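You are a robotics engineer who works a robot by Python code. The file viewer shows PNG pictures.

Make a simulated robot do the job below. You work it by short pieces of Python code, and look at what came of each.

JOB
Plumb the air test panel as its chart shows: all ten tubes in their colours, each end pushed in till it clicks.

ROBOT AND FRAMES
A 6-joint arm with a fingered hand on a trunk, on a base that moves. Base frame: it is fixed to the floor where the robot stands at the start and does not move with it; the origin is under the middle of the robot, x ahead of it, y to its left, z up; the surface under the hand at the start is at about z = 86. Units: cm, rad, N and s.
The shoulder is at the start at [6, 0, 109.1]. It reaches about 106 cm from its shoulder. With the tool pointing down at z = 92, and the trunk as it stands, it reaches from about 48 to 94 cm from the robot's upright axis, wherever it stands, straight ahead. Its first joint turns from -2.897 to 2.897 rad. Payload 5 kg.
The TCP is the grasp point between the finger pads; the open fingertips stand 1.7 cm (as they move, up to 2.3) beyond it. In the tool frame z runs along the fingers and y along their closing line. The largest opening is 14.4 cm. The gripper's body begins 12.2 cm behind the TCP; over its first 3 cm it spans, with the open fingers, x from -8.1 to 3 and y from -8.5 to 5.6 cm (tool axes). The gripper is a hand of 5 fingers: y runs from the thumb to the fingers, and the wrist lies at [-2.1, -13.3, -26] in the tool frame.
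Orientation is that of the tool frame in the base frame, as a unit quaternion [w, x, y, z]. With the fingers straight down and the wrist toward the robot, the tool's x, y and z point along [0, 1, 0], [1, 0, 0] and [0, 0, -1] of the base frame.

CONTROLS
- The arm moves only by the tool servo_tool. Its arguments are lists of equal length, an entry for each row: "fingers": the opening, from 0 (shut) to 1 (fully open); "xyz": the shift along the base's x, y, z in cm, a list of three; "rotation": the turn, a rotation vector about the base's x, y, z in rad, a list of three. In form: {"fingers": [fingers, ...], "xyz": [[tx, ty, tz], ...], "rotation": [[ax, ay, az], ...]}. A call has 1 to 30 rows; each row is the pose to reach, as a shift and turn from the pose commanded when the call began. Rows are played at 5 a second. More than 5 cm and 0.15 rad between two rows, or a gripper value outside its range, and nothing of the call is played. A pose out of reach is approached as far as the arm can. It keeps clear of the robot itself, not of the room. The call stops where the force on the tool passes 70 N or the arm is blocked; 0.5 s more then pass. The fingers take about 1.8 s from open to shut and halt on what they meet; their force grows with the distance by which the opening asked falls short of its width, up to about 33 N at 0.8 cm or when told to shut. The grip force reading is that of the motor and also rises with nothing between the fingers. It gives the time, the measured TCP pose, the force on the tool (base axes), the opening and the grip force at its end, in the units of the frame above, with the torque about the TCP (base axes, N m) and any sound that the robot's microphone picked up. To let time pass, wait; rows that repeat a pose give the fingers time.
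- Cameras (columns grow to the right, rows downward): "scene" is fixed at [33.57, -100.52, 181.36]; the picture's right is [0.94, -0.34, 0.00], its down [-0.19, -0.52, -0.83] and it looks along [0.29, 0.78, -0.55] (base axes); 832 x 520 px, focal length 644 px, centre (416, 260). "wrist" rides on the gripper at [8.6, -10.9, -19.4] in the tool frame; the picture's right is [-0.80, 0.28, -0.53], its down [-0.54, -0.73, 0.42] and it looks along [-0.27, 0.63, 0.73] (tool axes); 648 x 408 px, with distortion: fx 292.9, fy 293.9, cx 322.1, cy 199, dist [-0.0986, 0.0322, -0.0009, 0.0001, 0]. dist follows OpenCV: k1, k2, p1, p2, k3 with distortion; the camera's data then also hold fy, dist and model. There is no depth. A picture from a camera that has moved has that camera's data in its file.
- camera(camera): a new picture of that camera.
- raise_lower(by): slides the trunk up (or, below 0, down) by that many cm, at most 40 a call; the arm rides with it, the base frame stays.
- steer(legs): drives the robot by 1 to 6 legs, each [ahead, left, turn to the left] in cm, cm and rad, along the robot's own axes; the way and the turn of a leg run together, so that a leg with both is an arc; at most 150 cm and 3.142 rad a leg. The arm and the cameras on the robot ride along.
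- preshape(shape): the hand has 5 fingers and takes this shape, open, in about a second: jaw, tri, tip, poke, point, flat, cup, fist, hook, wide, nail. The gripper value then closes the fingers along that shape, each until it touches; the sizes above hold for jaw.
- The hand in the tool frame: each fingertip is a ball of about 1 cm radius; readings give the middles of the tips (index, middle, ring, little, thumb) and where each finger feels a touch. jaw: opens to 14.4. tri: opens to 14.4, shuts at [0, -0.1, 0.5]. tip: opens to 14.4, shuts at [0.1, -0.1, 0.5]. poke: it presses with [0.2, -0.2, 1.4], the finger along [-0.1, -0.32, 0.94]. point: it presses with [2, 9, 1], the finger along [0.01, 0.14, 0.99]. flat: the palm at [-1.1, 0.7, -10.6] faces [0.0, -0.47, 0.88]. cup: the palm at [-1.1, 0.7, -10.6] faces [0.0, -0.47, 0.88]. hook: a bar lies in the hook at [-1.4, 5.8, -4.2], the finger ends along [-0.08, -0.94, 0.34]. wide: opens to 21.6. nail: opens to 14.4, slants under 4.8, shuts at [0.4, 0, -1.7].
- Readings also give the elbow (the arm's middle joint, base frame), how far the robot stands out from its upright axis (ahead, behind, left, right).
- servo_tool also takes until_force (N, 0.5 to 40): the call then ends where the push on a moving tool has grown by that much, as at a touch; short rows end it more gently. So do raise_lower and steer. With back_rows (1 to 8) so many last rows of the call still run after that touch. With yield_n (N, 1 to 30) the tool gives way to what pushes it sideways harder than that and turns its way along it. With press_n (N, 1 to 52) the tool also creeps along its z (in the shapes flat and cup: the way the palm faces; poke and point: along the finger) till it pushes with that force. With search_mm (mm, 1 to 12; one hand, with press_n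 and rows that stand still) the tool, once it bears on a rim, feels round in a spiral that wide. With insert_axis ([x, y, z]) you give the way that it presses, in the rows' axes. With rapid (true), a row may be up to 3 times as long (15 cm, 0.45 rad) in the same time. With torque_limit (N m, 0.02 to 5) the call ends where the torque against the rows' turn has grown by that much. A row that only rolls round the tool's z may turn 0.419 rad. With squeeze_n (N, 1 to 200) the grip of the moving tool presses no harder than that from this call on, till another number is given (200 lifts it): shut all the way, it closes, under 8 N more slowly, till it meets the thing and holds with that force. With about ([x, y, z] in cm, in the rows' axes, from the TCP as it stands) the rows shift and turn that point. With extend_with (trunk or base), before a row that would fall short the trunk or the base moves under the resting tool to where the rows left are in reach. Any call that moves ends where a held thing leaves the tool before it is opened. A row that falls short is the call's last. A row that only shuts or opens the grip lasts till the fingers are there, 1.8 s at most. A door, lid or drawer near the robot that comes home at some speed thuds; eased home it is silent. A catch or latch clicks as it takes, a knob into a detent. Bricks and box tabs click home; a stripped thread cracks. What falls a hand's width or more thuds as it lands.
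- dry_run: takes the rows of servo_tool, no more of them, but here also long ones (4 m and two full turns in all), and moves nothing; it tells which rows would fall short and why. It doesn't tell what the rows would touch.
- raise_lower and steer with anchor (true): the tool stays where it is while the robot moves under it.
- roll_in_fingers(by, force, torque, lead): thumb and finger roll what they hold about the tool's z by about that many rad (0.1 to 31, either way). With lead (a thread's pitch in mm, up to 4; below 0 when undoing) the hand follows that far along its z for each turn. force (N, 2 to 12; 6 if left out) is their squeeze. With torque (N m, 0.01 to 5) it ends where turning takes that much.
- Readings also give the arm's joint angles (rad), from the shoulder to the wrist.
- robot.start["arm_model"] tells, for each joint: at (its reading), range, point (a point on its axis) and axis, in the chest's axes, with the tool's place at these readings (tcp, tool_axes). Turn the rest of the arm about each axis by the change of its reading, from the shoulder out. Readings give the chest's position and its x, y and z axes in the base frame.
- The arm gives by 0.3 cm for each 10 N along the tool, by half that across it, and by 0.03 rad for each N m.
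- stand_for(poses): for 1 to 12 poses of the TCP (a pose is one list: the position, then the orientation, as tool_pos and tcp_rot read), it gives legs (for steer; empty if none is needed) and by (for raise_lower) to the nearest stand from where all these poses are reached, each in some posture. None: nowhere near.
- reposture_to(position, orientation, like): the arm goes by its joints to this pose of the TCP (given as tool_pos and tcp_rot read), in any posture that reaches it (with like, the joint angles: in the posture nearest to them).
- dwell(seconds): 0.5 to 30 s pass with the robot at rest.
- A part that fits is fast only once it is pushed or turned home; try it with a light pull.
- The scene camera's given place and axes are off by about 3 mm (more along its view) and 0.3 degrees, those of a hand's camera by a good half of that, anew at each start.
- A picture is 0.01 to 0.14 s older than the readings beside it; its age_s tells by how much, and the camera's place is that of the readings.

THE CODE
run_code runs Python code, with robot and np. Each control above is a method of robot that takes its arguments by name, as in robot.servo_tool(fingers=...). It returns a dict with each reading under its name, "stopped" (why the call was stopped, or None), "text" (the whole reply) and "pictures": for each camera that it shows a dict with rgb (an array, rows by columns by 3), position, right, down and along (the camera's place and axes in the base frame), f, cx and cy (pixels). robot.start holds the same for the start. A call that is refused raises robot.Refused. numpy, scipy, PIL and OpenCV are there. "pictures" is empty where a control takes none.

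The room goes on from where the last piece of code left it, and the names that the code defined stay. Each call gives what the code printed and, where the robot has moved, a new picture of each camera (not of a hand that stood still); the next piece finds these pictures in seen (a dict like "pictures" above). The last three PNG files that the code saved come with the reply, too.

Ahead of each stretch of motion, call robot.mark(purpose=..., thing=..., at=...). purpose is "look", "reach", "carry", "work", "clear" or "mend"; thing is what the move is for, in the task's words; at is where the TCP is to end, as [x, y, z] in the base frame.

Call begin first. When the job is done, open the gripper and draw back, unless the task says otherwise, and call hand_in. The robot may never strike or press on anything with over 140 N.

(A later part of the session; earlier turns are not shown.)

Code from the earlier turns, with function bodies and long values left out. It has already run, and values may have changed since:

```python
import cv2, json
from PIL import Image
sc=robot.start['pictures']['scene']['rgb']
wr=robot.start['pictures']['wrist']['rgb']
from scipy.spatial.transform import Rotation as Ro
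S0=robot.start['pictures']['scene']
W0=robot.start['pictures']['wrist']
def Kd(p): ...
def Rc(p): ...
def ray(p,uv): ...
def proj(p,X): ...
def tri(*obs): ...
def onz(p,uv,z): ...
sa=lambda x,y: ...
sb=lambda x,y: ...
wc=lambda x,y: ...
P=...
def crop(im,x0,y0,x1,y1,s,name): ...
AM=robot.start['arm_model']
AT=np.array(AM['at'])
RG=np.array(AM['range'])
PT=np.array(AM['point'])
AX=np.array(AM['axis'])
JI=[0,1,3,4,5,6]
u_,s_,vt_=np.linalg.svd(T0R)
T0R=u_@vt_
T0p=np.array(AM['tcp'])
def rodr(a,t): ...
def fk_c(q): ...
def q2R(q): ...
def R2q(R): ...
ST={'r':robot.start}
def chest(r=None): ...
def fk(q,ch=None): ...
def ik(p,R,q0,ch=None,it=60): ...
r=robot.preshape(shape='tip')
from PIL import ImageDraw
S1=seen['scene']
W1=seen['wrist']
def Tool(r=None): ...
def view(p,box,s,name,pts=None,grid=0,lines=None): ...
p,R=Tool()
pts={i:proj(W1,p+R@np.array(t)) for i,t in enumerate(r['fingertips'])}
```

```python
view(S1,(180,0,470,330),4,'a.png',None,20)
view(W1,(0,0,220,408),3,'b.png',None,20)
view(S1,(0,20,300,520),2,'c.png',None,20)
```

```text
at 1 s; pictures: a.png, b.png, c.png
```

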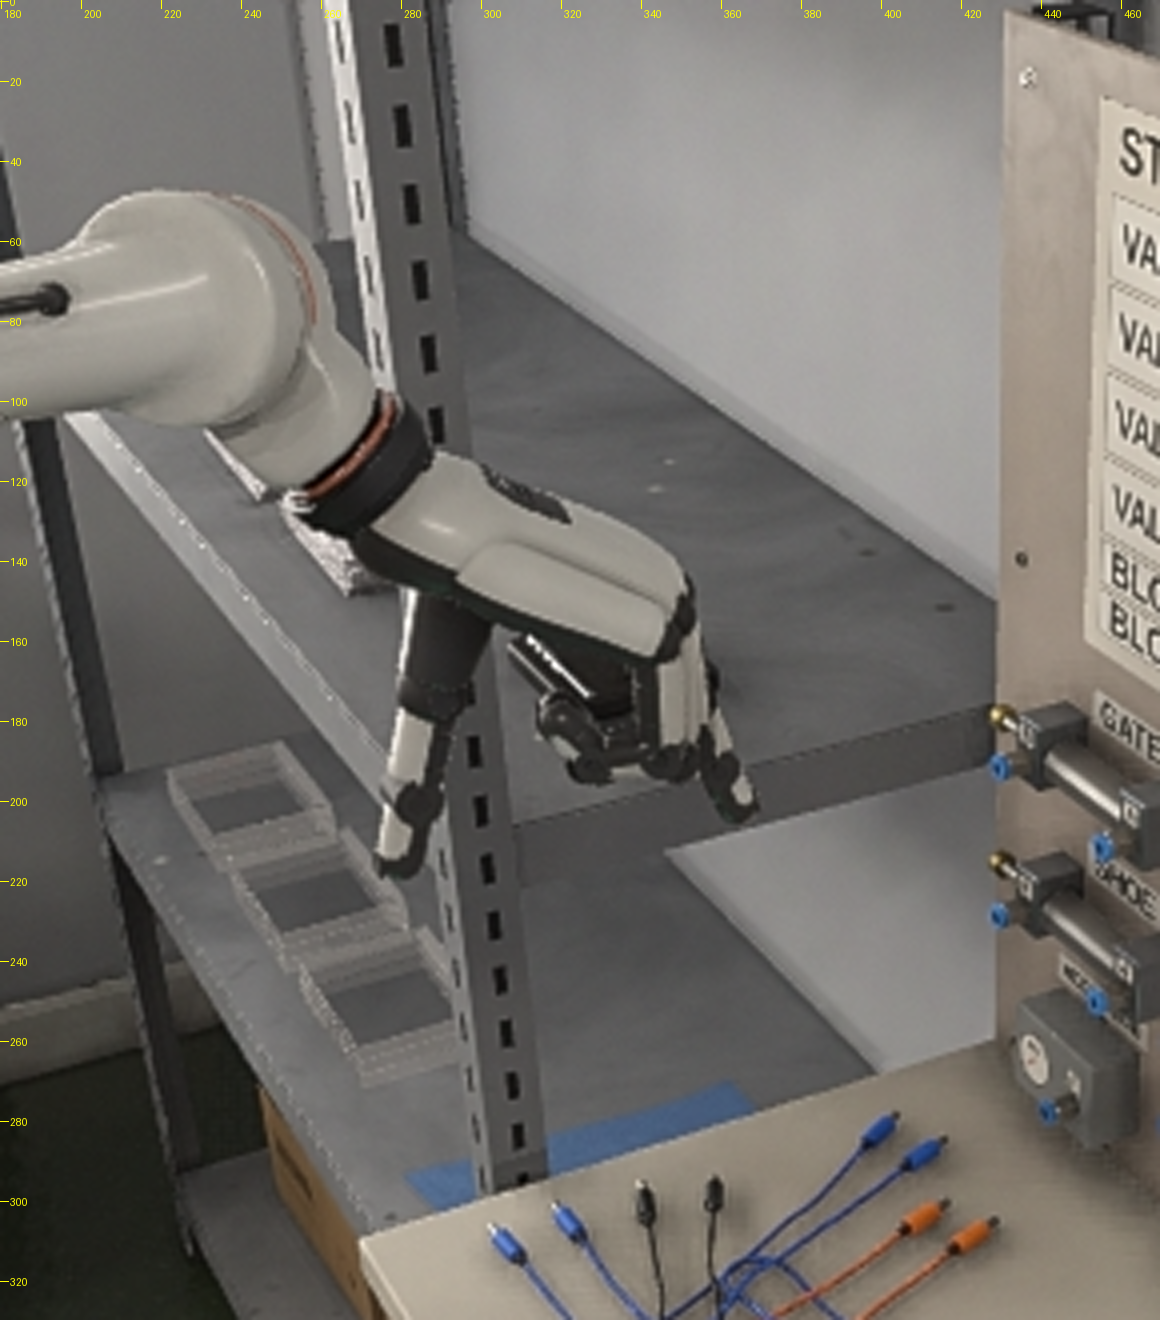

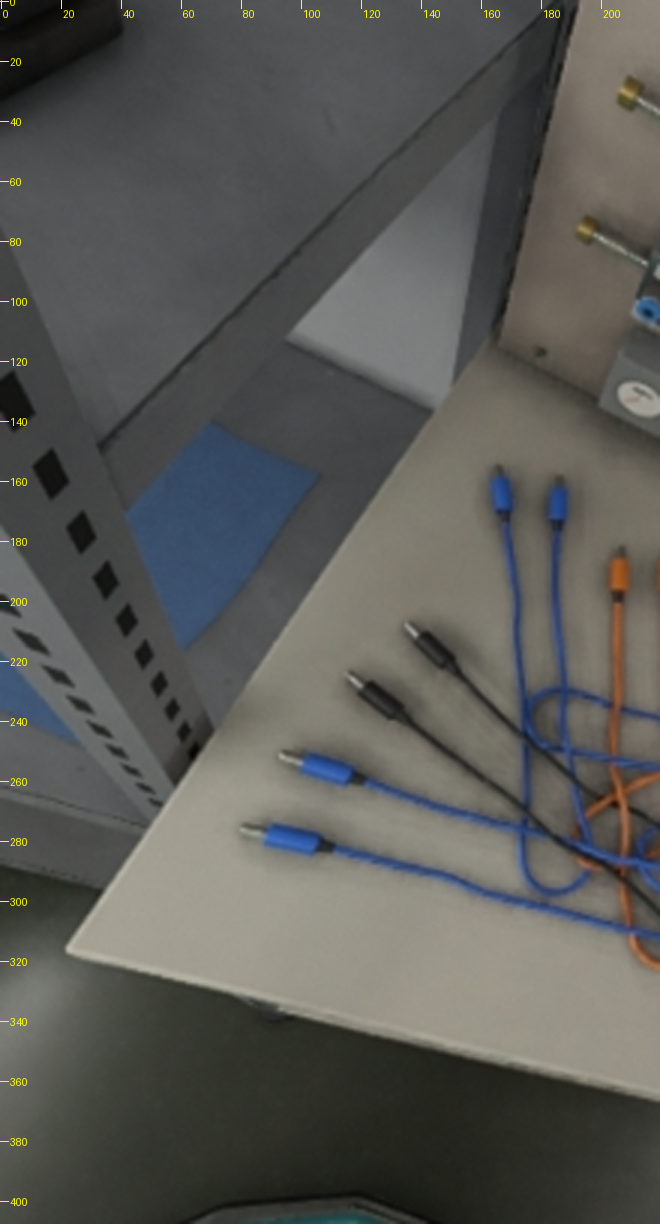

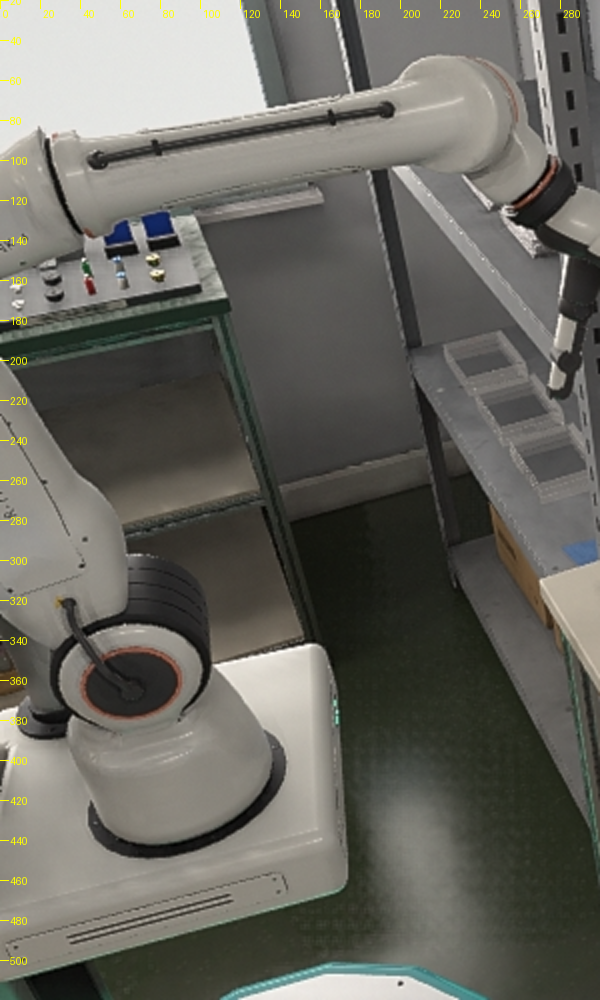

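```python
print('post/board',tri((S1,(307,206)),(W1,(32,149))))
print('tabFL',tri((S1,(269.5,309.5)),(W1,(22,316))))
print('panel bottom-left',tri((S1,(429,259)),(W1,(166,115))))
X,_=tri((S1,(307,206)),(W1,(32,149)))
print(onz(S1,(428,175),X[2]),onz(W1,(186,0),X[2]),onz(S1,(196,103),X[2]))
PP={k:tri((S0,sa(*a)),(W0,wc(*b)))[0] for k,(a,b) in P.items()}
A=np.array(list(PP.values())); m=A[:,:2].mean(0); _,_,vt=np.linalg.svd(A[:,:2]-m); u2=vt[0]*np.sign(vt[0][1])
Uv=np.array([u2[0],u2[1],0]);Nv=np.array([u2[1],-u2[0],0]);Zv=np.array([0,0,1.])
print(Uv,Nv,np.arctan2(Nv[1],Nv[0]))
pf=lambda X:np.array([X@Nv,X@Uv,X[2]])
for k,v in PP.items(): print(k,pf(v))
d0=np.mean([v@Nv for v in PP.values()])
def onn(p,uv,d):
    o,v=ray(p,uv); return o+v*(d-o@Nv)/(v@Nv)
for k,uv in {'3A':(438,659),'3B':(430,762),'4A':(502,712),'4B':(491,819),'pushA':(645,638),'pushB':(846,795),'flapA':(619,847),'flapB':(807,1014)}.items():
    PP[k]=onn(S0,sa(*uv),d0);print(k,pf(PP[k]))
print('panel',pf(onz(S1,(618,436),85)),pf(onz(S1,(429,259),85)),'table',pf(onz(S1,(269.5,309.5),85)),pf(onz(S1,(399,519),85)),pf(onz(S1,(656,421),85)),'post',pf(X))
```

```text
post/board (array([ 55.59,  32.55, 108.6 ]), [0.4, 0.4])
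tabFL (array([42.84, 28.22, 84.35]), [0.07, 0.07])
panel bottom-left (array([86.97, 34.53, 85.28]), [0.2, 0.2])
[ 87.51  37.73 108.6 ] [ 93.83  39.04 108.6 ] [ 36.18 112.08 108.6 ]
[-0.17  0.99  0.  ] [0.99 0.17 0.  ] 0.16708822390652076
gateB [ 85.51   9.87 111.96]
gateA [ 85.57  -1.18 111.97]
shoeB [ 85.72  10.02 101.69]
shoeA [ 85.7   -1.1  101.85]
reg [85.91  3.96 90.85]
1A [ 85.61  -9.04 103.47]
1B [85.69 -9.09 97.91]
2A [ 85.68 -13.5  103.44]
2B [ 85.67 -13.63  97.9 ]
P [ 85.72 -11.69  91.01]
X [ 85.71 -19.73  91.01]
sw [ 85.66 -35.38  91.11]
3A [ 85.68 -17.61 102.8 ]
3B [ 85.68 -17.66  97.41]
4A [ 85.68 -22.06 102.89]
4B [ 85.68 -22.04  97.32]
pushA [ 85.68 -29.88 111.38]
pushB [ 85.68 -41.04 111.46]
flapA [ 85.68 -29.94 101.35]
flapB [ 85.68 -41.03 101.22]
panel [ 91.61 -50.88  85.  ] [91.46 19.77 85.  ] table [46.66 19.88 85.  ] [ 46.69 -45.83  85.  ] [100.8  -51.79  85.  ] post [ 60.23  22.85 108.6 ]
at 1 s; pictures: none, as the robot has not moved
```

```python
PSI=np.arctan2(Nv[1],Nv[0]); D=np.pi/180
def G(psi,th=30*D,roll=0.):
    d=np.array([np.cos(psi),np.sin(psi),0]);z=np.sin(th)*d-np.cos(th)*Zv;x=np.cos(th)*d+np.sin(th)*Zv
    return rodr(d,roll)@np.stack([x,np.cross(z,x),z],1)
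def wrap(a): return (a+np.pi)%(2*np.pi)-np.pi
rng=np.random.default_rng(0)
def allik(p,R,ch=None,n=24):
    out=[]
    for i in range(n):
        q0=np.array([-np.arctan2(p[1],p[0]-6),0.3,0,1.4,rng.uniform(-3,3),rng.uniform(-3,3),rng.uniform(-3,3)])
        q,e=ik(p,R,q0,ch)
        if e>1e-3: continue
        q=wrap(q)
        if np.any(q<RG[:,0]-1e-6) or np.any(q>RG[:,1]+1e-6): continue
        if not any(np.abs(q-o).max()<.02 for o in out): out.append(q)
    return sorted(out,key=lambda q:q[5])
PL={'k3':([59,-27.4],-165),'k4':([60.5,-30.6],-165),'o7':([66.2,-10.7],140),'o3':([53.1,-.9],185),'k1':([64.1,23.9],80),'b3':([55,24.2],105),'b2':([78,23.7],35),'o1':([75.6,17.3],35),'o5':([80.2,-3.7],-35),'b5':([74,-7.8],-75),'b7':([56,-19.5],-100)}
c,C=chest()
for dz in (0,8):
    ch=(c+[0,0,dz],C);print('trunk',dz)
    for k,(xy,ps) in PL.items():
        print(k,ps,*allik(np.array([*xy,86.3]),G(ps*D),ch,14))
    for k in ['X','sw','reg','gateB','pushB','1A']:
        for ro in (0,30):
            print(k,ro,*allik(PP[k]-1.6*Nv,G(PSI,30*D,ro*D),ch,14))
```

```text
trunk 0
k3 -165
k4 -165
o7 140 [ 0.45  1.02  0.    1.06 -1.85 -1.74  2.28] [ 0.45  1.02  0.    1.06  0.22  1.74 -1.93]
o3 185 [ 0.2   0.86  0.    1.36 -2.03 -1.95  1.94] [ 0.2   0.86  0.    1.36 -0.15  1.95 -2.47]
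k1 80 [-0.27  0.42  0.    2.14 -0.38 -0.28  1.18] [-0.27  0.42  0.    2.14  2.62  0.28 -2.11]
b3 105 [-0.16  0.36  0.    2.24 -1.16 -0.57  1.67] [-0.16  0.36  0.    2.24  1.68  0.57 -1.76]
b2 35 [-0.46  0.71  0.    1.62  2.04 -0.69 -0.33] [-0.46  0.71  0.    1.62 -1.45  0.69  2.46]
o1 35 [-0.38  0.61  0.    1.81  1.85 -0.6  -0.22] [-0.38  0.61  0.    1.81 -1.6   0.6   2.61]
o5 -35 [-0.22  1.08  0.    0.96 -1.31  1.7   2.31]
b5 -75
b7 -100 [ 0.11  0.9   0.    1.28 -2.8  -2.09  1.05] [ 0.11  0.9   0.    1.28 -1.08  2.09  2.77]
X 0 [-0.08  0.76  0.    1.4   2.31 -0.83 -0.52] [-0.08  0.76  0.    1.4  -1.26  0.83  2.19]
X 30 [ 0.11  0.78  0.    1.27 -0.29  0.75  1.46]
sw 0 [ 0.15  0.85  0.    1.24  2.36 -0.67 -0.84] [ 0.15  0.85  0.    1.24 -1.12  0.67  1.95]
sw 30 [ 0.32  0.98  0.    0.92 -2.85 -0.93 -1.54] [ 0.32  0.98  0.    0.92 -0.2   0.93  1.11]
reg 0 [-0.45  0.84  0.    1.27  2.5  -1.17 -0.26] [-0.45  0.84  0.    1.27 -1.28  1.17  2.24]
reg 30 [-0.26  0.72  0.    1.37 -0.55  0.79  1.98]
gateB 0 [-0.53  0.73  0.    0.93  2.82 -1.62 -0.42] [-0.53  0.73  0.    0.93 -1.29  1.62  1.76]
gateB 30 [-0.35  0.59  0.    1.05 -0.65  1.34  1.74]
pushB 0 [ 0.23  0.77  0.    0.86 -0.82  1.02  1.3 ]
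pushB 30
1A 0 [-0.25  0.62  0.    1.31  2.57 -1.13 -0.57] [-0.25  0.62  0.    1.31 -1.19  1.13  1.96]
1A 30 [-0.05  0.6   0.    1.25 -0.44  1.01  1.56]
trunk 8
k3 -165
k4 -165
o7 140 [ 0.45  1.16  0.    1.02 -1.88 -1.65  2.17] [ 0.45  1.16  0.    1.02  0.27  1.65 -1.96]
o3 185 [ 0.2   1.    0.    1.33 -2.09 -1.81  1.82] [ 0.2   1.    0.    1.33 -0.09  1.81 -2.46]
k1 80 [-0.27  0.62  0.    2.1  -0.16 -0.46  1.03] [-0.27  0.62  0.    2.1   2.75  0.46 -2.34]
b3 105 [-0.16  0.57  0.    2.21 -0.86 -0.66  1.36] [-0.16  0.57  0.    2.21  1.95  0.66 -2.12]
b2 35 [-0.46  0.86  0.    1.59  1.85 -0.66 -0.12] [-0.46  0.86  0.    1.59 -1.63  0.66  2.69]
o1 35 [-0.38  0.77  0.    1.78  1.61 -0.6   0.05] [-0.38  0.77  0.    1.78 -1.84  0.6   2.88]
o5 -35 [-0.22  1.21  0.    0.91  2.83 -1.62  0.24] [-0.22  1.21  0.    0.91 -1.28  1.62  2.42]
b5 -75
b7 -100 [ 0.11  1.04  0.    1.24 -1.    1.94  2.89]
X 0 [-0.08  0.89  0.    1.39  2.15 -0.76 -0.37] [-0.08  0.89  0.    1.39 -1.38  0.76  2.38]
X 30 [ 0.11  0.89  0.    1.29 -0.28  0.6   1.53]
sw 0 [ 0.15  0.97  0.    1.24  2.18 -0.6  -0.67] [ 0.15  0.97  0.    1.24 -1.27  0.6   2.17]
sw 30 [ 0.32  1.07  0.    0.94 -0.15  0.78  1.14]
reg 0 [-0.45  0.96  0.    1.27  2.41 -1.09 -0.16] [-0.45  0.96  0.    1.27 -1.32  1.09  2.39]
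reg 30 [-0.26  0.84  0.    1.39 -0.58  0.64  2.1 ]
gateB 0 [-0.53  0.75  0.    1.08  2.72 -1.46 -0.34] [-0.53  0.75  0.    1.08 -1.27  1.46  1.96]
gateB 30 [-0.35  0.61  0.    1.21 -0.61  1.12  1.88]
pushB 0 [ 0.23  0.8   0.    1.02  2.71 -0.84 -1.21] [ 0.23  0.8   0.    1.02 -0.87  0.84  1.5 ]
pushB 30
1A 0 [-0.25  0.7   0.    1.38  2.44 -1.02 -0.45] [-0.25  0.7   0.    1.38 -1.24  1.02  2.15]
1A 30 [-0.05  0.66  0.    1.35 -0.41  0.82  1.66]
at 1 s; pictures: none, as the robot has not moved
```

```python
view(S1,(80,290,440,520),4,'a.png',None,20)
for uv in [(160,343),(173,463),(0,505),(100,430)]: print(uv,onz(S1,uv,85),onz(S1,uv,80))
for z in (0,20,30,45,60): print(z,onz(S1,(175,503),z),onz(W1,(110,399),z))
print(tri((S1,(369,492)),(W1,(92,338))))
WC=np.array([-2.1,-13.3,-26.])
def quick(p,R,sh):
    w=p+R@WC; d=w-sh; L=np.linalg.norm(d); a,b=35.58,41.3
    if L>a+b-1.0: return None
    el=np.arcsin(d[2]/L); be=np.arccos((b*b+L*L-a*a)/(2*b*L)); e=el-be
    h=d[:2]/np.linalg.norm(d[:2]); f=np.array([*(h*np.cos(e)),np.sin(e)])
    return round(np.degrees(np.arccos(f@(R@np.array([0,.6023,.7983]))))),round(L)
for bn,bu in [(0,0),(8,0),(10,-8),(10,-15),(12,-10)]:
  for dz in (0,8):
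    sh=(bn+6)*Nv+bu*Uv+Zv*(109.1+dz)
    print((bn,bu,dz),{k:quick(np.array([*xy,86.3]),G(ps*D),sh) for k,(xy,ps) in PL.items()})
    print('     ',{k:quick(PP[k]-1.6*Nv,G(PSI,30*D,ro*D),sh) for k,ro in [('X',0),('sw',0),('reg',30),('gateB',40),('pushB',0),('1A',0),('flapB',0)]})
```

```text
(160, 343) [17.41 23.58 85.  ] [16.57 30.02 80.  ]
(173, 463) [ 18.52 -12.24  85.  ] [17.74 -7.66 80.  ]
(0, 505) [ -9.81 -11.27  85.  ] [-12.06  -6.64  80.  ]
(100, 430) [ 5.66  0.79 85.  ] [ 4.22  6.05 80.  ]
0 [ 5.07 48.76  0.  ] [30.32  8.85  0.  ]
20 [ 8.22 32.3  20.  ] [32.09  9.46 20.  ]
30 [ 9.79 24.07 30.  ] [32.97  9.77 30.  ]
45 [12.14 11.72 45.  ] [34.29 10.23 45.  ]
60 [14.5  -0.63 60.  ] [35.62 10.69 60.  ]
(array([53.74, 22.63, 14.93]), [9.28, 9.28])
(0, 0, 0) {'k3': None, 'k4': None, 'o7': (88, 70), 'o3': (97, 65), 'k1': (10, 44), 'b3': (28, 40), 'b2': (35, 58), 'o1': (30, 53), 'o5': (84, 71), 'b5': None, 'b7': (102, 66)}
      {'X': (43, 64), 'sw': (36, 67), 'reg': (44, 64), 'gateB': (67, 69), 'pushB': (55, 73), '1A': (58, 65), 'flapB': (43, 70)}
(0, 0, 8) {'k3': None, 'k4': None, 'o7': (84, 71), 'o3': (91, 65), 'k1': (18, 45), 'b3': (31, 42), 'b2': (33, 59), 'o1': (29, 54), 'o5': (81, 72), 'b5': None, 'b7': (96, 67)}
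      {'X': (39, 64), 'sw': (32, 67), 'reg': (36, 64), 'gateB': (56, 66), 'pushB': (46, 71), '1A': (53, 64), 'flapB': (37, 69)}
(8, 0, 0) {'k3': (120, 74), 'k4': None, 'o7': (83, 64), 'o3': (91, 57), 'k1': (14, 36), 'b3': (29, 32), 'b2': (35, 50), 'o1': (30, 45), 'o5': (77, 63), 'b5': (102, 70), 'b7': (93, 59)}
      {'X': (38, 56), 'sw': (29, 60), 'reg': (37, 56), 'gateB': (60, 62), 'pushB': (45, 66), '1A': (54, 58), 'flapB': (35, 63)}
(8, 0, 8) {'k3': (115, 75), 'k4': None, 'o7': (79, 65), 'o3': (84, 58), 'k1': (25, 37), 'b3': (34, 34), 'b2': (33, 51), 'o1': (31, 46), 'o5': (72, 64), 'b5': (97, 70), 'b7': (86, 59)}
      {'X': (35, 56), 'sw': (26, 60), 'reg': (29, 56), 'gateB': (50, 59), 'pushB': (37, 64), '1A': (49, 56), 'flapB': (29, 62)}
(10, -8, 0) {'k3': (107, 67), 'k4': (112, 70), 'o7': (76, 58), 'o3': (84, 52), 'k1': (13, 36), 'b3': (22, 31), 'b2': (41, 52), 'o1': (37, 46), 'o5': (80, 62), 'b5': (102, 68), 'b7': (91, 55)}
      {'X': (43, 53), 'sw': (32, 55), 'reg': (39, 55), 'gateB': (61, 62), 'pushB': (45, 62), '1A': (60, 57), 'flapB': (36, 58)}
(10, -8, 8) {'k3': (102, 68), 'k4': (107, 71), 'o7': (71, 58), 'o3': (77, 53), 'k1': (25, 37), 'b3': (32, 33), 'b2': (39, 53), 'o1': (36, 47), 'o5': (75, 63), 'b5': (97, 68), 'b7': (84, 55)}
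      {'X': (40, 54), 'sw': (30, 55), 'reg': (31, 55), 'gateB': (51, 58), 'pushB': (38, 59), '1A': (54, 55), 'flapB': (30, 57)}
(10, -15, 0) {'k3': (101, 63), 'k4': (105, 66), 'o7': (70, 54), 'o3': (80, 51), 'k1': (15, 38), 'b3': (17, 33), 'b2': (47, 55), 'o1': (42, 49), 'o5': (85, 64), 'b5': (105, 68), 'b7': (92, 54)}
      {'X': (49, 54), 'sw': (37, 54), 'reg': (43, 57), 'gateB': (63, 64), 'pushB': (49, 60), '1A': (66, 59), 'flapB': (40, 56)}
(10, -15, 8) {'k3': (95, 64), 'k4': (99, 67), 'o7': (65, 55), 'o3': (73, 52), 'k1': (24, 40), 'b3': (28, 35), 'b2': (44, 56), 'o1': (40, 50), 'o5': (80, 64), 'b5': (100, 69), 'b7': (84, 54)}
      {'X': (45, 54), 'sw': (34, 54), 'reg': (36, 57), 'gateB': (53, 61), 'pushB': (41, 57), '1A': (60, 57), 'flapB': (34, 55)}
(12, -10, 0) {'k3': (104, 65), 'k4': (108, 67), 'o7': (73, 55), 'o3': (82, 50), 'k1': (15, 34), 'b3': (21, 30), 'b2': (43, 51), 'o1': (39, 45), 'o5': (80, 61), 'b5': (100, 66), 'b7': (90, 52)}
      {'X': (44, 52), 'sw': (33, 53), 'reg': (39, 54), 'gateB': (61, 60), 'pushB': (45, 59), '1A': (61, 55), 'flapB': (35, 56)}
(12, -10, 8) {'k3': (98, 65), 'k4': (102, 68), 'o7': (68, 56), 'o3': (75, 51), 'k1': (26, 36), 'b3': (32, 31), 'b2': (41, 52), 'o1': (38, 46), 'o5': (75, 61), 'b5': (95, 66), 'b7': (82, 53)}
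      {'X': (41, 52), 'sw': (30, 53), 'reg': (31, 54), 'gateB': (50, 57), 'pushB': (37, 57), '1A': (56, 54), 'flapB': (30, 55)}
at 1 s; pictures: a.png
```

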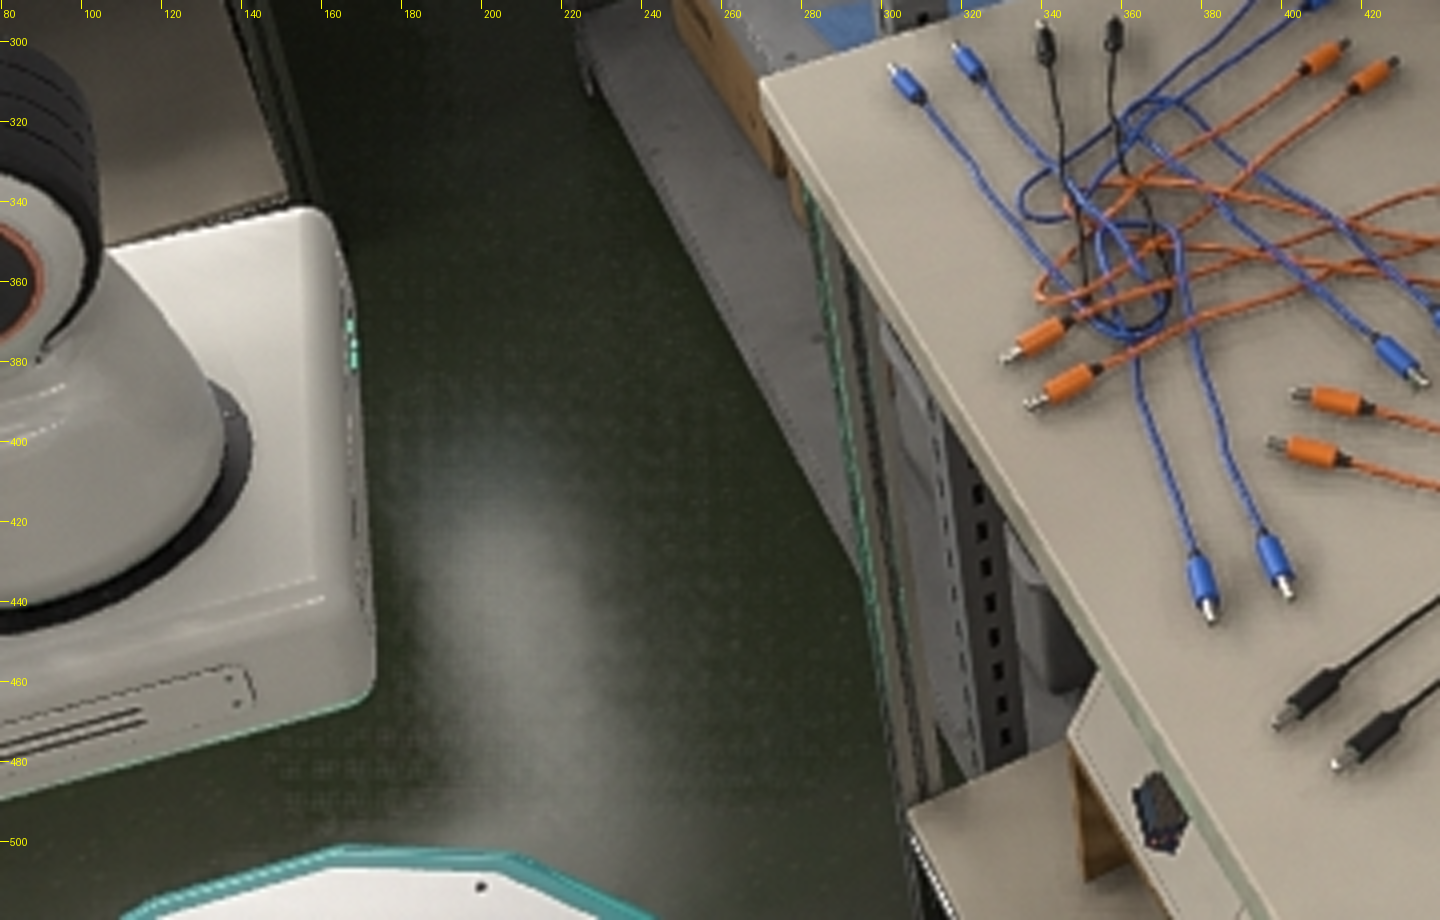

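```python
tgt=10*Nv-12*Uv
LOG=[]
def upd(r):
    ST['r']=r; return r
def snap(cam='wrist'):
    r=robot.camera(camera=cam); p=r['pictures'][cam]; p['tool']=Tool(r) if 'tool_pos' in r else Tool(); LOG.append((cam,p)); return p
W0['tool']=Tool(robot.start);W1['tool']=Tool()
robot.mark(purpose='reach',thing='black tube end',at=[65.5,-5.6,132])
r=upd(robot.steer(legs=[[float(tgt[0]),float(tgt[1]),0]])); print(r['text'])
r=upd(robot.raise_lower(by=7)); print(r['text'])
```

```text
time_s: 2.6
tool_pos: [65.46, -5.59, 124.15]
tcp_rot: [-0.001, 0.707, 0.707, -0.001]
ft_force: [1.1, 0.2, -0.6]
wrist_torque: [0.06, 0.02, 0.03]
width: 14.01
grip_force: 0.1
shape: tip
fingertips: [[0.15, 7.58, 0.62], [-1.26, -0.51, -6.72], [-3.57, -1.04, -7.71], [-5.09, -1.12, -8.7], [-0.03, -8.19, 0.3]]
joint angles: [-0.07, -0.29, 0.0, 1.808, -0.365, 1.15, -0.229]
elbow: [11.51, -10.43, 144.26]
trunk travel left (down, up): [-50.0, 9.0]
robot x, y, heading: [11.73, -9.99, -0.0]
stands out: [62.6, 31.9, 31.9, 31.9]
chest position: [11.81, -10.09, 109.09]
chest axes: [[1.0, 0.0, -0.0005], [0.0, 1.0, -0.0004], [0.0005, 0.0004, 1.0]]
time_s: 4.0
tool_pos: [65.34, -5.61, 130.99]
tcp_rot: [-0.001, 0.707, 0.707, -0.001]
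ft_force: [0.6, 0.1, 0.2]
wrist_torque: [0.0, 0.0, 0.02]
width: 14.01
grip_force: 0.0
shape: tip
fingertips: [[0.15, 7.58, 0.62], [-1.26, -0.51, -6.72], [-3.57, -1.04, -7.71], [-5.09, -1.12, -8.7], [-0.03, -8.19, 0.3]]
joint angles: [-0.068, -0.29, 0.0, 1.808, -0.363, 1.148, -0.23]
elbow: [11.31, -10.71, 151.1]
trunk travel left (down, up): [-57.0, 2.0]
robot x, y, heading: [11.73, -9.99, -0.0]
stands out: [62.6, 31.9, 31.9, 31.9]
chest position: [11.74, -10.2, 115.99]
chest axes: [[1.0, 0.0, -0.0004], [0.0, 1.0, -0.0005], [0.0004, 0.0005, 1.0]]
at 4 s; pictures: scene, wrist
```

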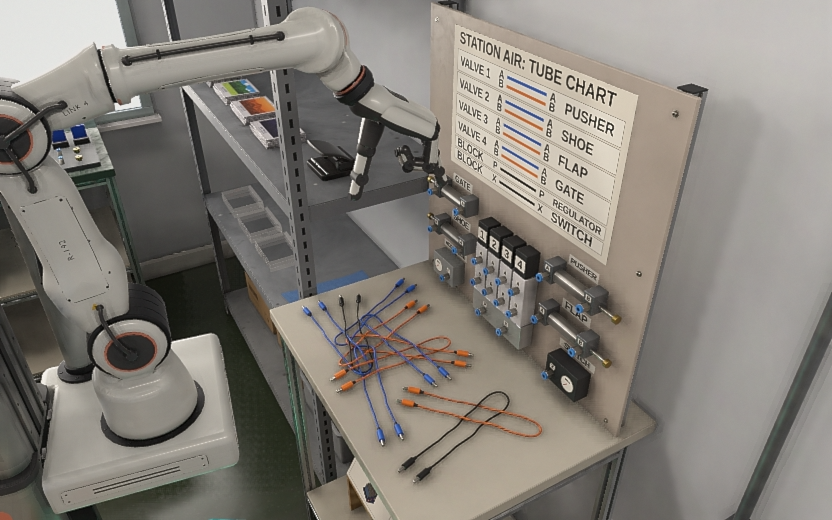

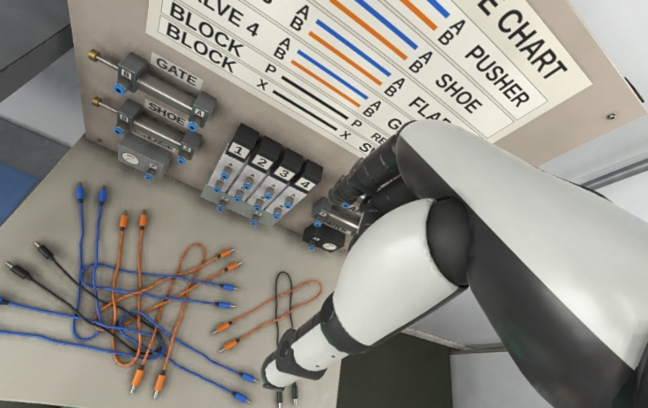

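```python
W2=seen['wrist'];W2['tool']=Tool();S2=seen['scene']
SPH=np.array([(0,1.6,.5,.9),(0,-1.6,.4,.9),(1,3,-3,1.5),(1,4.5,-8,2),(-3,4,-8,2.2),(-6.5,3.5,-9,2),(-6,3,-5.3,1.2),(-2,2,-3.8,1.3),(.5,-4,-3,1.5),(1,-6,-9,2.5),(0,-2,-13,3.4),(-5,-2,-13,3.2),(-2,-7,-18,4.5),(-2.1,-13.3,-26,5.8),(8.6,-10.9,-19.4,2.5)])
SN=['idx','thb','idx2','kn1','kn2','kn4','lit','mid','thb2','thb3','palm1','palm2','carp','wrist','cam','fa1','fa2','fa3','fa4']
BOX={'table':((46.7,-51.5,80),(100.8,20,85)),'panel':((91.5,-51,85),(95,20,156)),'parts':((85.7,-46.5,88),(92,15.5,116)),'board':((56.5,22.85,104),(101,120,108.6)),'post':((56.3,22.85,0),(60.3,27,200)),'board2':((56.5,22.85,150),(101,120,160))}
PF=np.stack([Nv,Uv,Zv],0)
def clear(q=None,pose=None,skip_table=False):
    if q is not None:
        p,R,pts,_=fk(q); c=p+SPH[:,:3]@R.T; rad=SPH[:,3]
        c=np.vstack([c]+[pts[3]+(pts[4]-pts[3])*t for t in (0,.3,.55,.8)]);rad=np.r_[rad,5,4.5,4.5,4.5]
    else:
        p,R=pose; c=p+SPH[:,:3]@R.T; rad=SPH[:,3]
    c=c@PF.T; best=(99,'')
    for k,(lo,hi) in BOX.items():
        e=np.maximum(np.array(lo)-c,c-np.array(hi)); d=np.linalg.norm(np.maximum(e,0),axis=1)+np.minimum(e.max(1),0)-rad
        if skip_table and k in('table','parts'): d[:2]=99
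        i=d.argmin()
        if d[i]<best[0]: best=(round(float(d[i]),1),k+':'+SN[i])
    return best
def Q(): return np.array(ST['r']['joint angles'])
def jpath(q0,q1,n=10):
    for t in np.linspace(0,1,n+1):
        q=q0+(q1-q0)*t;p,R,_,_=fk(q);print(round(t,1),p,'z',R[:,2],'x',R[:,0],clear(q))
view(S2,(390,440,470,495),14,'a.png',None,10)
k3=onz(S2,sb(645,1013),85.6)
pre=k3+[0,0,9]; Rg=G(-165*D)
sols=allik(pre,Rg,n=40);print(*sols,sep='\n')
jpath(Q(),sols[0])
for k in ['X','sw','P','reg','gateB','shoeB','pushB']:
    for ro in (0,15,30):
        ss=allik(PP[k]-1.6*Nv,G(PSI,30*D,ro*D),n=16);print(k,ro,*ss,clear(ss[0],skip_table=True))
```

```text
[ 0.42  0.84  0.    1.35 -2.18 -2.15  1.76]
[ 0.42  0.84  0.    1.35 -0.52  2.15 -2.87]
0.0 [ 65.36  -5.81 131.09] z [ 0. -0. -1.] x [ 0.  1. -0.] (21.4, 'panel:kn1')
0.1 [ 75.17 -13.47 132.69] z [ 0.22 -0.21 -0.95] x [ 0.1   0.98 -0.19] (14.5, 'panel:kn1')
0.2 [ 83.59 -18.15 135.29] z [ 0.41 -0.35 -0.84] x [ 0.12  0.94 -0.33] (8.6, 'panel:kn1')
0.3 [ 90.51 -19.24 136.87] z [ 0.59 -0.39 -0.71] x [ 0.06  0.89 -0.45] (2.8, 'panel:idx2')
0.4 [ 95.42 -17.36 135.64] z [ 0.72 -0.33 -0.62] x [-0.09  0.83 -0.54] (-2.1, 'panel:idx')
0.5 [ 97.49 -13.98 130.77] z [ 0.77 -0.18 -0.62] x [-0.31  0.74 -0.6 ] (-3.1, 'panel:idx2')
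0.6 [ 95.9  -11.01 122.66] z [ 0.71 -0.01 -0.71] x [-0.57  0.58 -0.58] (-2.7, 'panel:lit')
0.7 [ 90.27 -10.16 112.89] z [ 0.52  0.11 -0.85] x [-0.81  0.37 -0.45] (-3.4, 'parts:idx')
0.8 [ 81.12 -12.56 103.7 ] z [ 0.21  0.14 -0.97] x [-0.97  0.14 -0.2 ] (0.9, 'parts:kn4')
0.9 [ 69.93 -18.48  97.19] z [-0.15  0.06 -0.99] x [-0.99 -0.08  0.14] (9.8, 'parts:kn4')
1.0 [ 58.95 -27.39  94.6 ] z [-0.48 -0.13 -0.87] x [-0.84 -0.22  0.5 ] (8.3, 'table:idx')
X 0 [-0.29  0.66  0.    1.79  2.09 -0.86 -0.02] [-0.29  0.66  0.    1.79 -1.51  0.86  2.67] (0.7, 'parts:idx2')
X 15 [-0.18  0.6   0.    1.81  2.29 -0.58 -0.32] [-0.18  0.6   0.    1.81 -1.15  0.58  2.52] (0.7, 'parts:idx2')
X 30 [-0.06  0.58  0.    1.8   2.85 -0.4  -0.94] [-0.06  0.58  0.    1.8  -0.49  0.4   1.99] (0.7, 'parts:idx2')
sw 0 [-0.    0.66  0.    1.78  1.86 -0.65 -0.15] [-0.    0.66  0.    1.78 -1.61  0.65  2.66] (0.8, 'parts:idx2')
sw 15 [ 0.11  0.64  0.    1.74  2.34 -0.42 -0.7 ] [ 0.11  0.64  0.    1.74 -1.01  0.42  2.23] (0.8, 'parts:idx2')
sw 30 [ 0.22  0.67  0.    1.65 -0.15  0.43  1.41] (0.8, 'parts:idx2')
P 0 [-0.43  0.69  0.    1.73  2.22 -0.98  0.02] [-0.44  0.69  0.    1.73 -1.44  0.98  2.65] (0.7, 'parts:idx2')
P 15 [-0.33  0.61  0.    1.78  2.35 -0.69 -0.21] [-0.33  0.61  0.    1.78 -1.15  0.69  2.58] (0.7, 'parts:idx2')
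P 30 [-0.21  0.58  0.    1.81  2.73 -0.45 -0.67] [-0.21  0.58  0.    1.81 -0.64  0.45  2.24] (0.7, 'parts:idx2')
reg 0 [-0.68  0.83  0.    1.48  2.49 -1.23  0.08] [-0.68  0.83  0.    1.48 -1.32  1.23  2.54] (0.5, 'parts:idx2')
reg 15 [-0.59  0.72  0.    1.6   2.54 -0.92 -0.06] [-0.59  0.72  0.    1.6  -1.09  0.92  2.6 ] (0.5, 'parts:idx2')
reg 30 [-0.49  0.65  0.    1.7   2.69 -0.62 -0.31] [-0.49  0.65  0.    1.69 -0.77  0.62  2.51] (0.5, 'parts:idx2')
gateB 0 [-0.76  0.64  0.    1.24  2.8  -1.64 -0.08] [-0.76  0.64  0.    1.24 -1.32  1.64  2.08] (0.6, 'post:fa4')
gateB 15 [-0.68  0.52  0.    1.36 -1.03  1.38  2.16] (0.9, 'parts:idx2')
gateB 30 [-0.59  0.43  0.    1.47 -0.71  1.14  2.16] (0.9, 'parts:idx2')
shoeB 0 [-0.76  0.74  0.    1.33  2.7  -1.47  0.  ] [-0.76  0.74  0.    1.33 -1.29  1.47  2.29] (0.7, 'parts:idx2')
shoeB 15 [-0.68  0.62  0.    1.46  2.76 -1.19 -0.12] [-0.68  0.62  0.    1.46 -1.03  1.19  2.37] (0.7, 'parts:idx2')
shoeB 30 [-0.59  0.53  0.    1.57 -0.72  0.91  2.34] (0.7, 'parts:idx2')
pushB 0 [ 0.1   0.38  0.    1.64  2.45 -0.76 -0.86] [ 0.1   0.38  0.    1.64 -1.09  0.76  1.88] (0.8, 'parts:idx2')
pushB 15 [ 0.2   0.41  0.    1.53 -0.58  0.78  1.47] (0.8, 'parts:idx2')
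pushB 30 [ 0.3   0.48  0.    1.41 -2.86 -0.94 -1.52] [ 0.3   0.48  0.    1.41 -0.22  0.94  1.13] (0.8, 'parts:idx2')
at 4 s; pictures: a.png
```

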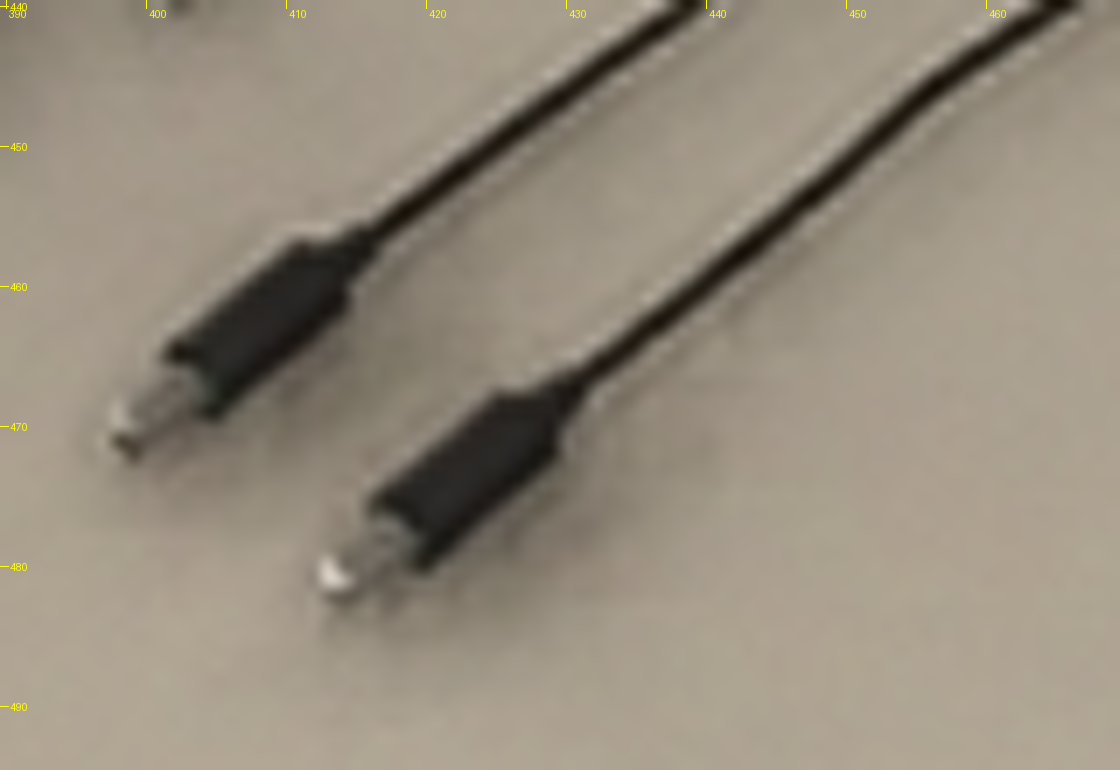

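```python
from scipy.interpolate import CubicSpline, PchipInterpolator
def unG(R,psi_hint=0.):
    # psi, th, roll of a tool orientation, taking the plug axis as horizontal in the tool's x-z plane
    y=R[:,1]; d=np.cross(Zv,y); d/=np.linalg.norm(d)
    if d@R[:,0]<0: d=-d
    psi=np.arctan2(d[1],d[0]); psi=psi_hint+wrap(psi-psi_hint)
    th=np.arctan2(d@R[:,2],d@R[:,0]); y0=np.cross(-Zv,d)
    roll=np.arctan2(np.cross(y0,y)@d,y0@y)
    return psi,th,roll
def dense(keys,n=200):
    # keys: list of (pos, R); smooth curve through them
    ps=np.array([k[0] for k in keys]); Rs=Ro.from_matrix(np.array([k[1] for k in keys]))
    seg=[max(np.linalg.norm(ps[i+1]-ps[i])/4,(Rs[i+1]*Rs[i].inv()).magnitude()/.14,.05) for i in range(len(keys)-1)]
    s=np.r_[0,np.cumsum(seg)]; t=np.linspace(0,s[-1],n)
    qs=Rs.as_quat()
    for i in range(1,len(qs)):
        if qs[i]@qs[i-1]<0: qs[i]*=-1
    if len(keys)==2:
        w=(t/s[-1])[:,None]; pp=ps[0]*(1-w)+ps[1]*w; RR=(Ro.from_rotvec(w*(Rs[1]*Rs[0].inv()).as_rotvec())*Rs[0]).as_matrix()
    else:
        pp=PchipInterpolator(s,ps)(t); RR=Ro.from_quat(PchipInterpolator(s,qs)(t)).as_matrix()
    return pp,RR
def track(pp,RR,q0=None,step=3.5,rstep=.13,jstep=.22,skip_table=True,verbose=True):
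    q=Q() if q0 is None else np.array(q0); qs=[];ok=True
    for p,R in zip(pp,RR):
        q,e=ik(p,R,q,it=25); qs.append(q)
        if e>2e-3: ok=False
    qs=np.array(qs)
    c=np.r_[0,np.cumsum([max(np.linalg.norm(pp[i+1]-pp[i])/step,Ro.from_matrix(RR[i+1]@RR[i].T).magnitude()/rstep,np.abs(qs[i+1]-qs[i]).max()/jstep,1e-6) for i in range(len(pp)-1)])]
    n=max(2,int(np.ceil(c[-1]))+2)
    w=np.r_[.5,np.ones(max(n-3,0)),.7,.35][:n] if n>2 else np.array([.6,.4]); cs=np.cumsum(w)/w.sum()*c[-1]
    f=np.interp(cs,c,np.arange(len(c))); rows=[]
    for x in f:
        i=min(int(x),len(pp)-2);a=x-i
        rows.append((pp[i]*(1-a)+pp[i+1]*a,Ro.from_rotvec(a*Ro.from_matrix(RR[i+1]@RR[i].T).as_rotvec()).as_matrix()@RR[i]))
    lim=min((qs[:,JI]-RG[JI,0]).min(),(RG[JI,1]-qs[:,JI]).min())
    cl=min(clear(q,skip_table=skip_table) for q in qs[::4].tolist()+[qs[-1]])
    info=dict(ok=ok,n=len(rows),lim=round(float(lim),2),minj6=round(float(np.abs(qs[:,5]).min()),2),clear=cl,qend=qs[-1])
    if verbose: print(info)
    return rows,info
CMD={'p':None,'R':None,'f':1.0}
def base_pose():
    return (CMD['p'],CMD['R']) if CMD['p'] is not None else Tool()
def brief(r):
    s=f"t={r['time_s']} pos={r['tool_pos']} F={r['ft_force']} T={r['wrist_torque']} w={r['width']} g={r['grip_force']} q={r['joint angles']} stop={r['stopped']}"
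    known=('time_s','tool_pos','tcp_rot','ft_force','wrist_torque','width','grip_force','shape','fingertips','joint angles','elbow','trunk travel','robot x','stands out','chest')
    return s+' | '+' | '.join(l for l in r['text'].split('\n') if not l.startswith(known))
def play(rows,fingers=None,quiet=False,**kw):
    if fingers is None: fingers=CMD['f']
    fs=list(fingers) if hasattr(fingers,'__len__') else [fingers]*len(rows)
    nch=-(-len(rows)//30); sz=-(-len(rows)//nch)
    for i in range(0,len(rows),sz):
        p0,R0=base_pose(); ch=rows[i:i+sz]
        r=upd(robot.servo_tool(fingers=[float(x) for x in fs[i:i+sz]],xyz=[(p-p0).tolist() for p,R in ch],rotation=[Ro.from_matrix(R@R0.T).as_rotvec().tolist() for p,R in ch],**kw))
        CMD['f']=float(fs[i:i+sz][-1])
        if r['stopped'] or any(k in kw for k in('press_n','yield_n')): CMD['p']=None;CMD['R']=None
        else: CMD['p'],CMD['R']=ch[-1]
        if not quiet: print(brief(r))
        if r['stopped']: break
    return r
def plug2(p,tip,rear,z=85.6):
    a=onz(p,tip,z);b=onz(p,rear,z);d=a-b;return a,b,np.degrees(np.arctan2(d[1],d[0])),np.linalg.norm(d)
print(plug2(S2,(398,470.3),(412.5,458.7)),plug2(S2,(413.3,481),(427.3,469.6)),plug2(S2,(402.8,466.7),(412.5,458.7)))
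Rg=G(-160*D)
keys=[Tool(),(k3+[0,0,18],G(170*D,22*D)),(k3+[0,0,7],Rg)]
rows,info=track(*dense(keys))
print(ik(k3+[0,0,.7],Rg,info['qend']))
```

```text
(array([ 56.56, -28.42,  85.6 ]), array([ 59.88, -26.9 ,  85.6 ]), np.float64(-155.38578032859803), np.float64(3.65814457025067)) (array([ 58.36, -31.52,  85.6 ]), array([ 61.56, -30.09,  85.6 ]), np.float64(-155.91007924699892), np.float64(3.5080289679263155)) (array([ 57.63, -27.97,  85.6 ]), array([ 59.88, -26.9 ,  85.6 ]), np.float64(-154.50926663469906), np.float64(2.498882363729329))
{'ok': True, 'n': 19, 'lim': 0.09, 'minj6': 1.13, 'clear': (8.0, 'table:lit'), 'qend': array([ 0.39,  0.87,  0.  ,  1.35, -0.55,  2.12, -2.91])}
(array([ 0.39,  0.98,  0.  ,  1.32, -0.48,  1.99, -2.85]), np.float64(7.049237490755949e-08))
at 4 s; pictures: none, as the robot has not moved
```

```python
k3=np.array([58.75,-27.43,85.6])
print(ik(k3+[0,0,.7],G(205*D),info['qend']))
Rg=G(201*D)
keys=[Tool(),(k3+[1,3,17],G(172*D,22*D)),(k3+[0,0,5.5],Rg)]
rows,info=track(*dense(keys))
robot.mark(purpose='reach',thing='black tube end',at=(k3+[0,0,.5]).tolist())
FO=0.16
r=play(rows,np.interp(np.arange(len(rows)),[0,11],[1,FO]))
print(r['text'])
```

```text
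(array([ 0.36,  0.98,  0.  ,  1.34, -0.53,  1.99, -2.9 ]), np.float64(5.6950744603206664e-05))
{'ok': True, 'n': 19, 'lim': 0.1, 'minj6': 1.13, 'clear': (6.5, 'table:lit'), 'qend': array([ 0.39,  0.89,  0.  ,  1.35, -0.54,  2.08, -2.9 ])}
t=8.9 pos=[58.72, -27.45, 91.31] F=[-0.5, -0.1, 0.4] T=[-0.02, 0.03, 0.01] w=2.25 g=0.1 q=[0.391, 0.885, 0.0, 1.361, -0.538, 2.08, -2.904] stop=None | joints allow a turn about the tool's z of: [5.934, 0.0]
time_s: 8.9
tool_pos: [58.72, -27.45, 91.31]
tcp_rot: [-0.255, -0.175, 0.95, -0.047]
ft_force: [-0.5, -0.1, 0.4]
wrist_torque: [-0.02, 0.03, 0.01]
width: 2.25
grip_force: 0.1
shape: tip
fingertips: [[0.14, 2.13, 0.55], [-1.2, -0.5, -6.78], [-3.47, -1.03, -7.85], [-5.14, -1.1, -8.93], [0.03, -2.32, 0.41]]
joint angles: [0.391, 0.885, 0.0, 1.361, -0.538, 2.08, -2.904]
elbow: [45.23, -21.28, 135.38]
joints allow a turn about the tool's z of: [5.934, 0.0]
trunk travel left (down, up): [-57.0, 2.0]
robot x, y, heading: [11.73, -9.99, -0.0]
stands out: [71.6, 31.9, 31.9, 31.9]
chest position: [11.87, -10.29, 116.07]
chest axes: [[1.0, 0.0, -0.0013], [0.0, 1.0, 0.0003], [0.0013, -0.0003, 1.0]]
at 9 s; pictures: scene, wrist
```

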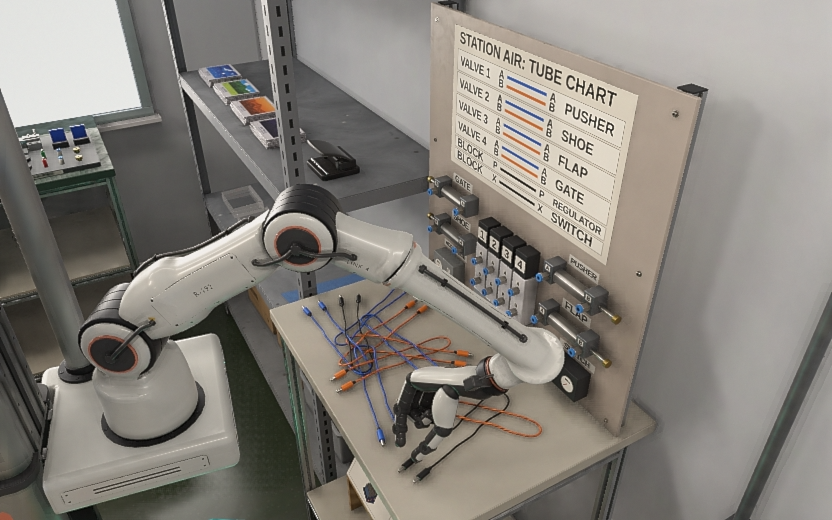

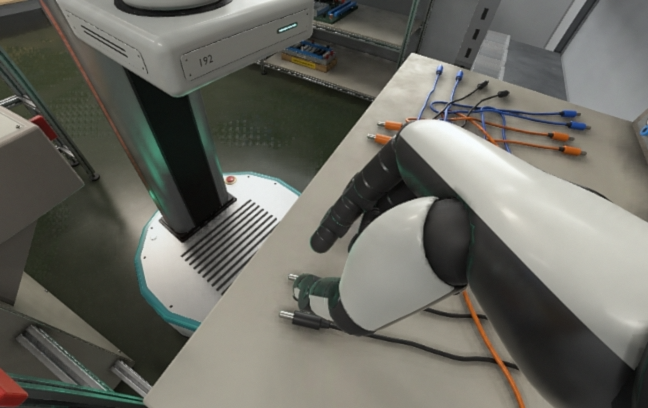

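```python
W3=seen['wrist'];W3['tool']=Tool();S3=seen['scene']
p,R=Tool()
view(W3,(265,220,375,345),10,'a.png',{'i':proj(W3,p+R@np.array(r['fingertips'][0])),'t':proj(W3,p+R@np.array(r['fingertips'][4])),'k3':proj(W3,k3),'k3tip':proj(W3,[56.56,-28.42,85.6]),'k4tip':proj(W3,[58.36,-31.52,85.6]),'k4r':proj(W3,[61.56,-30.09,85.6])},10)
view(S3,(375,350,505,495),8,'b.png',{'i':proj(S3,p+R@np.array(r['fingertips'][0])),'t':proj(S3,p+R@np.array(r['fingertips'][4]))},10)
view(W3,(360,50,600,170),6,'c.png',None,10)
```

```text
at 9 s; pictures: a.png, b.png, c.png
```

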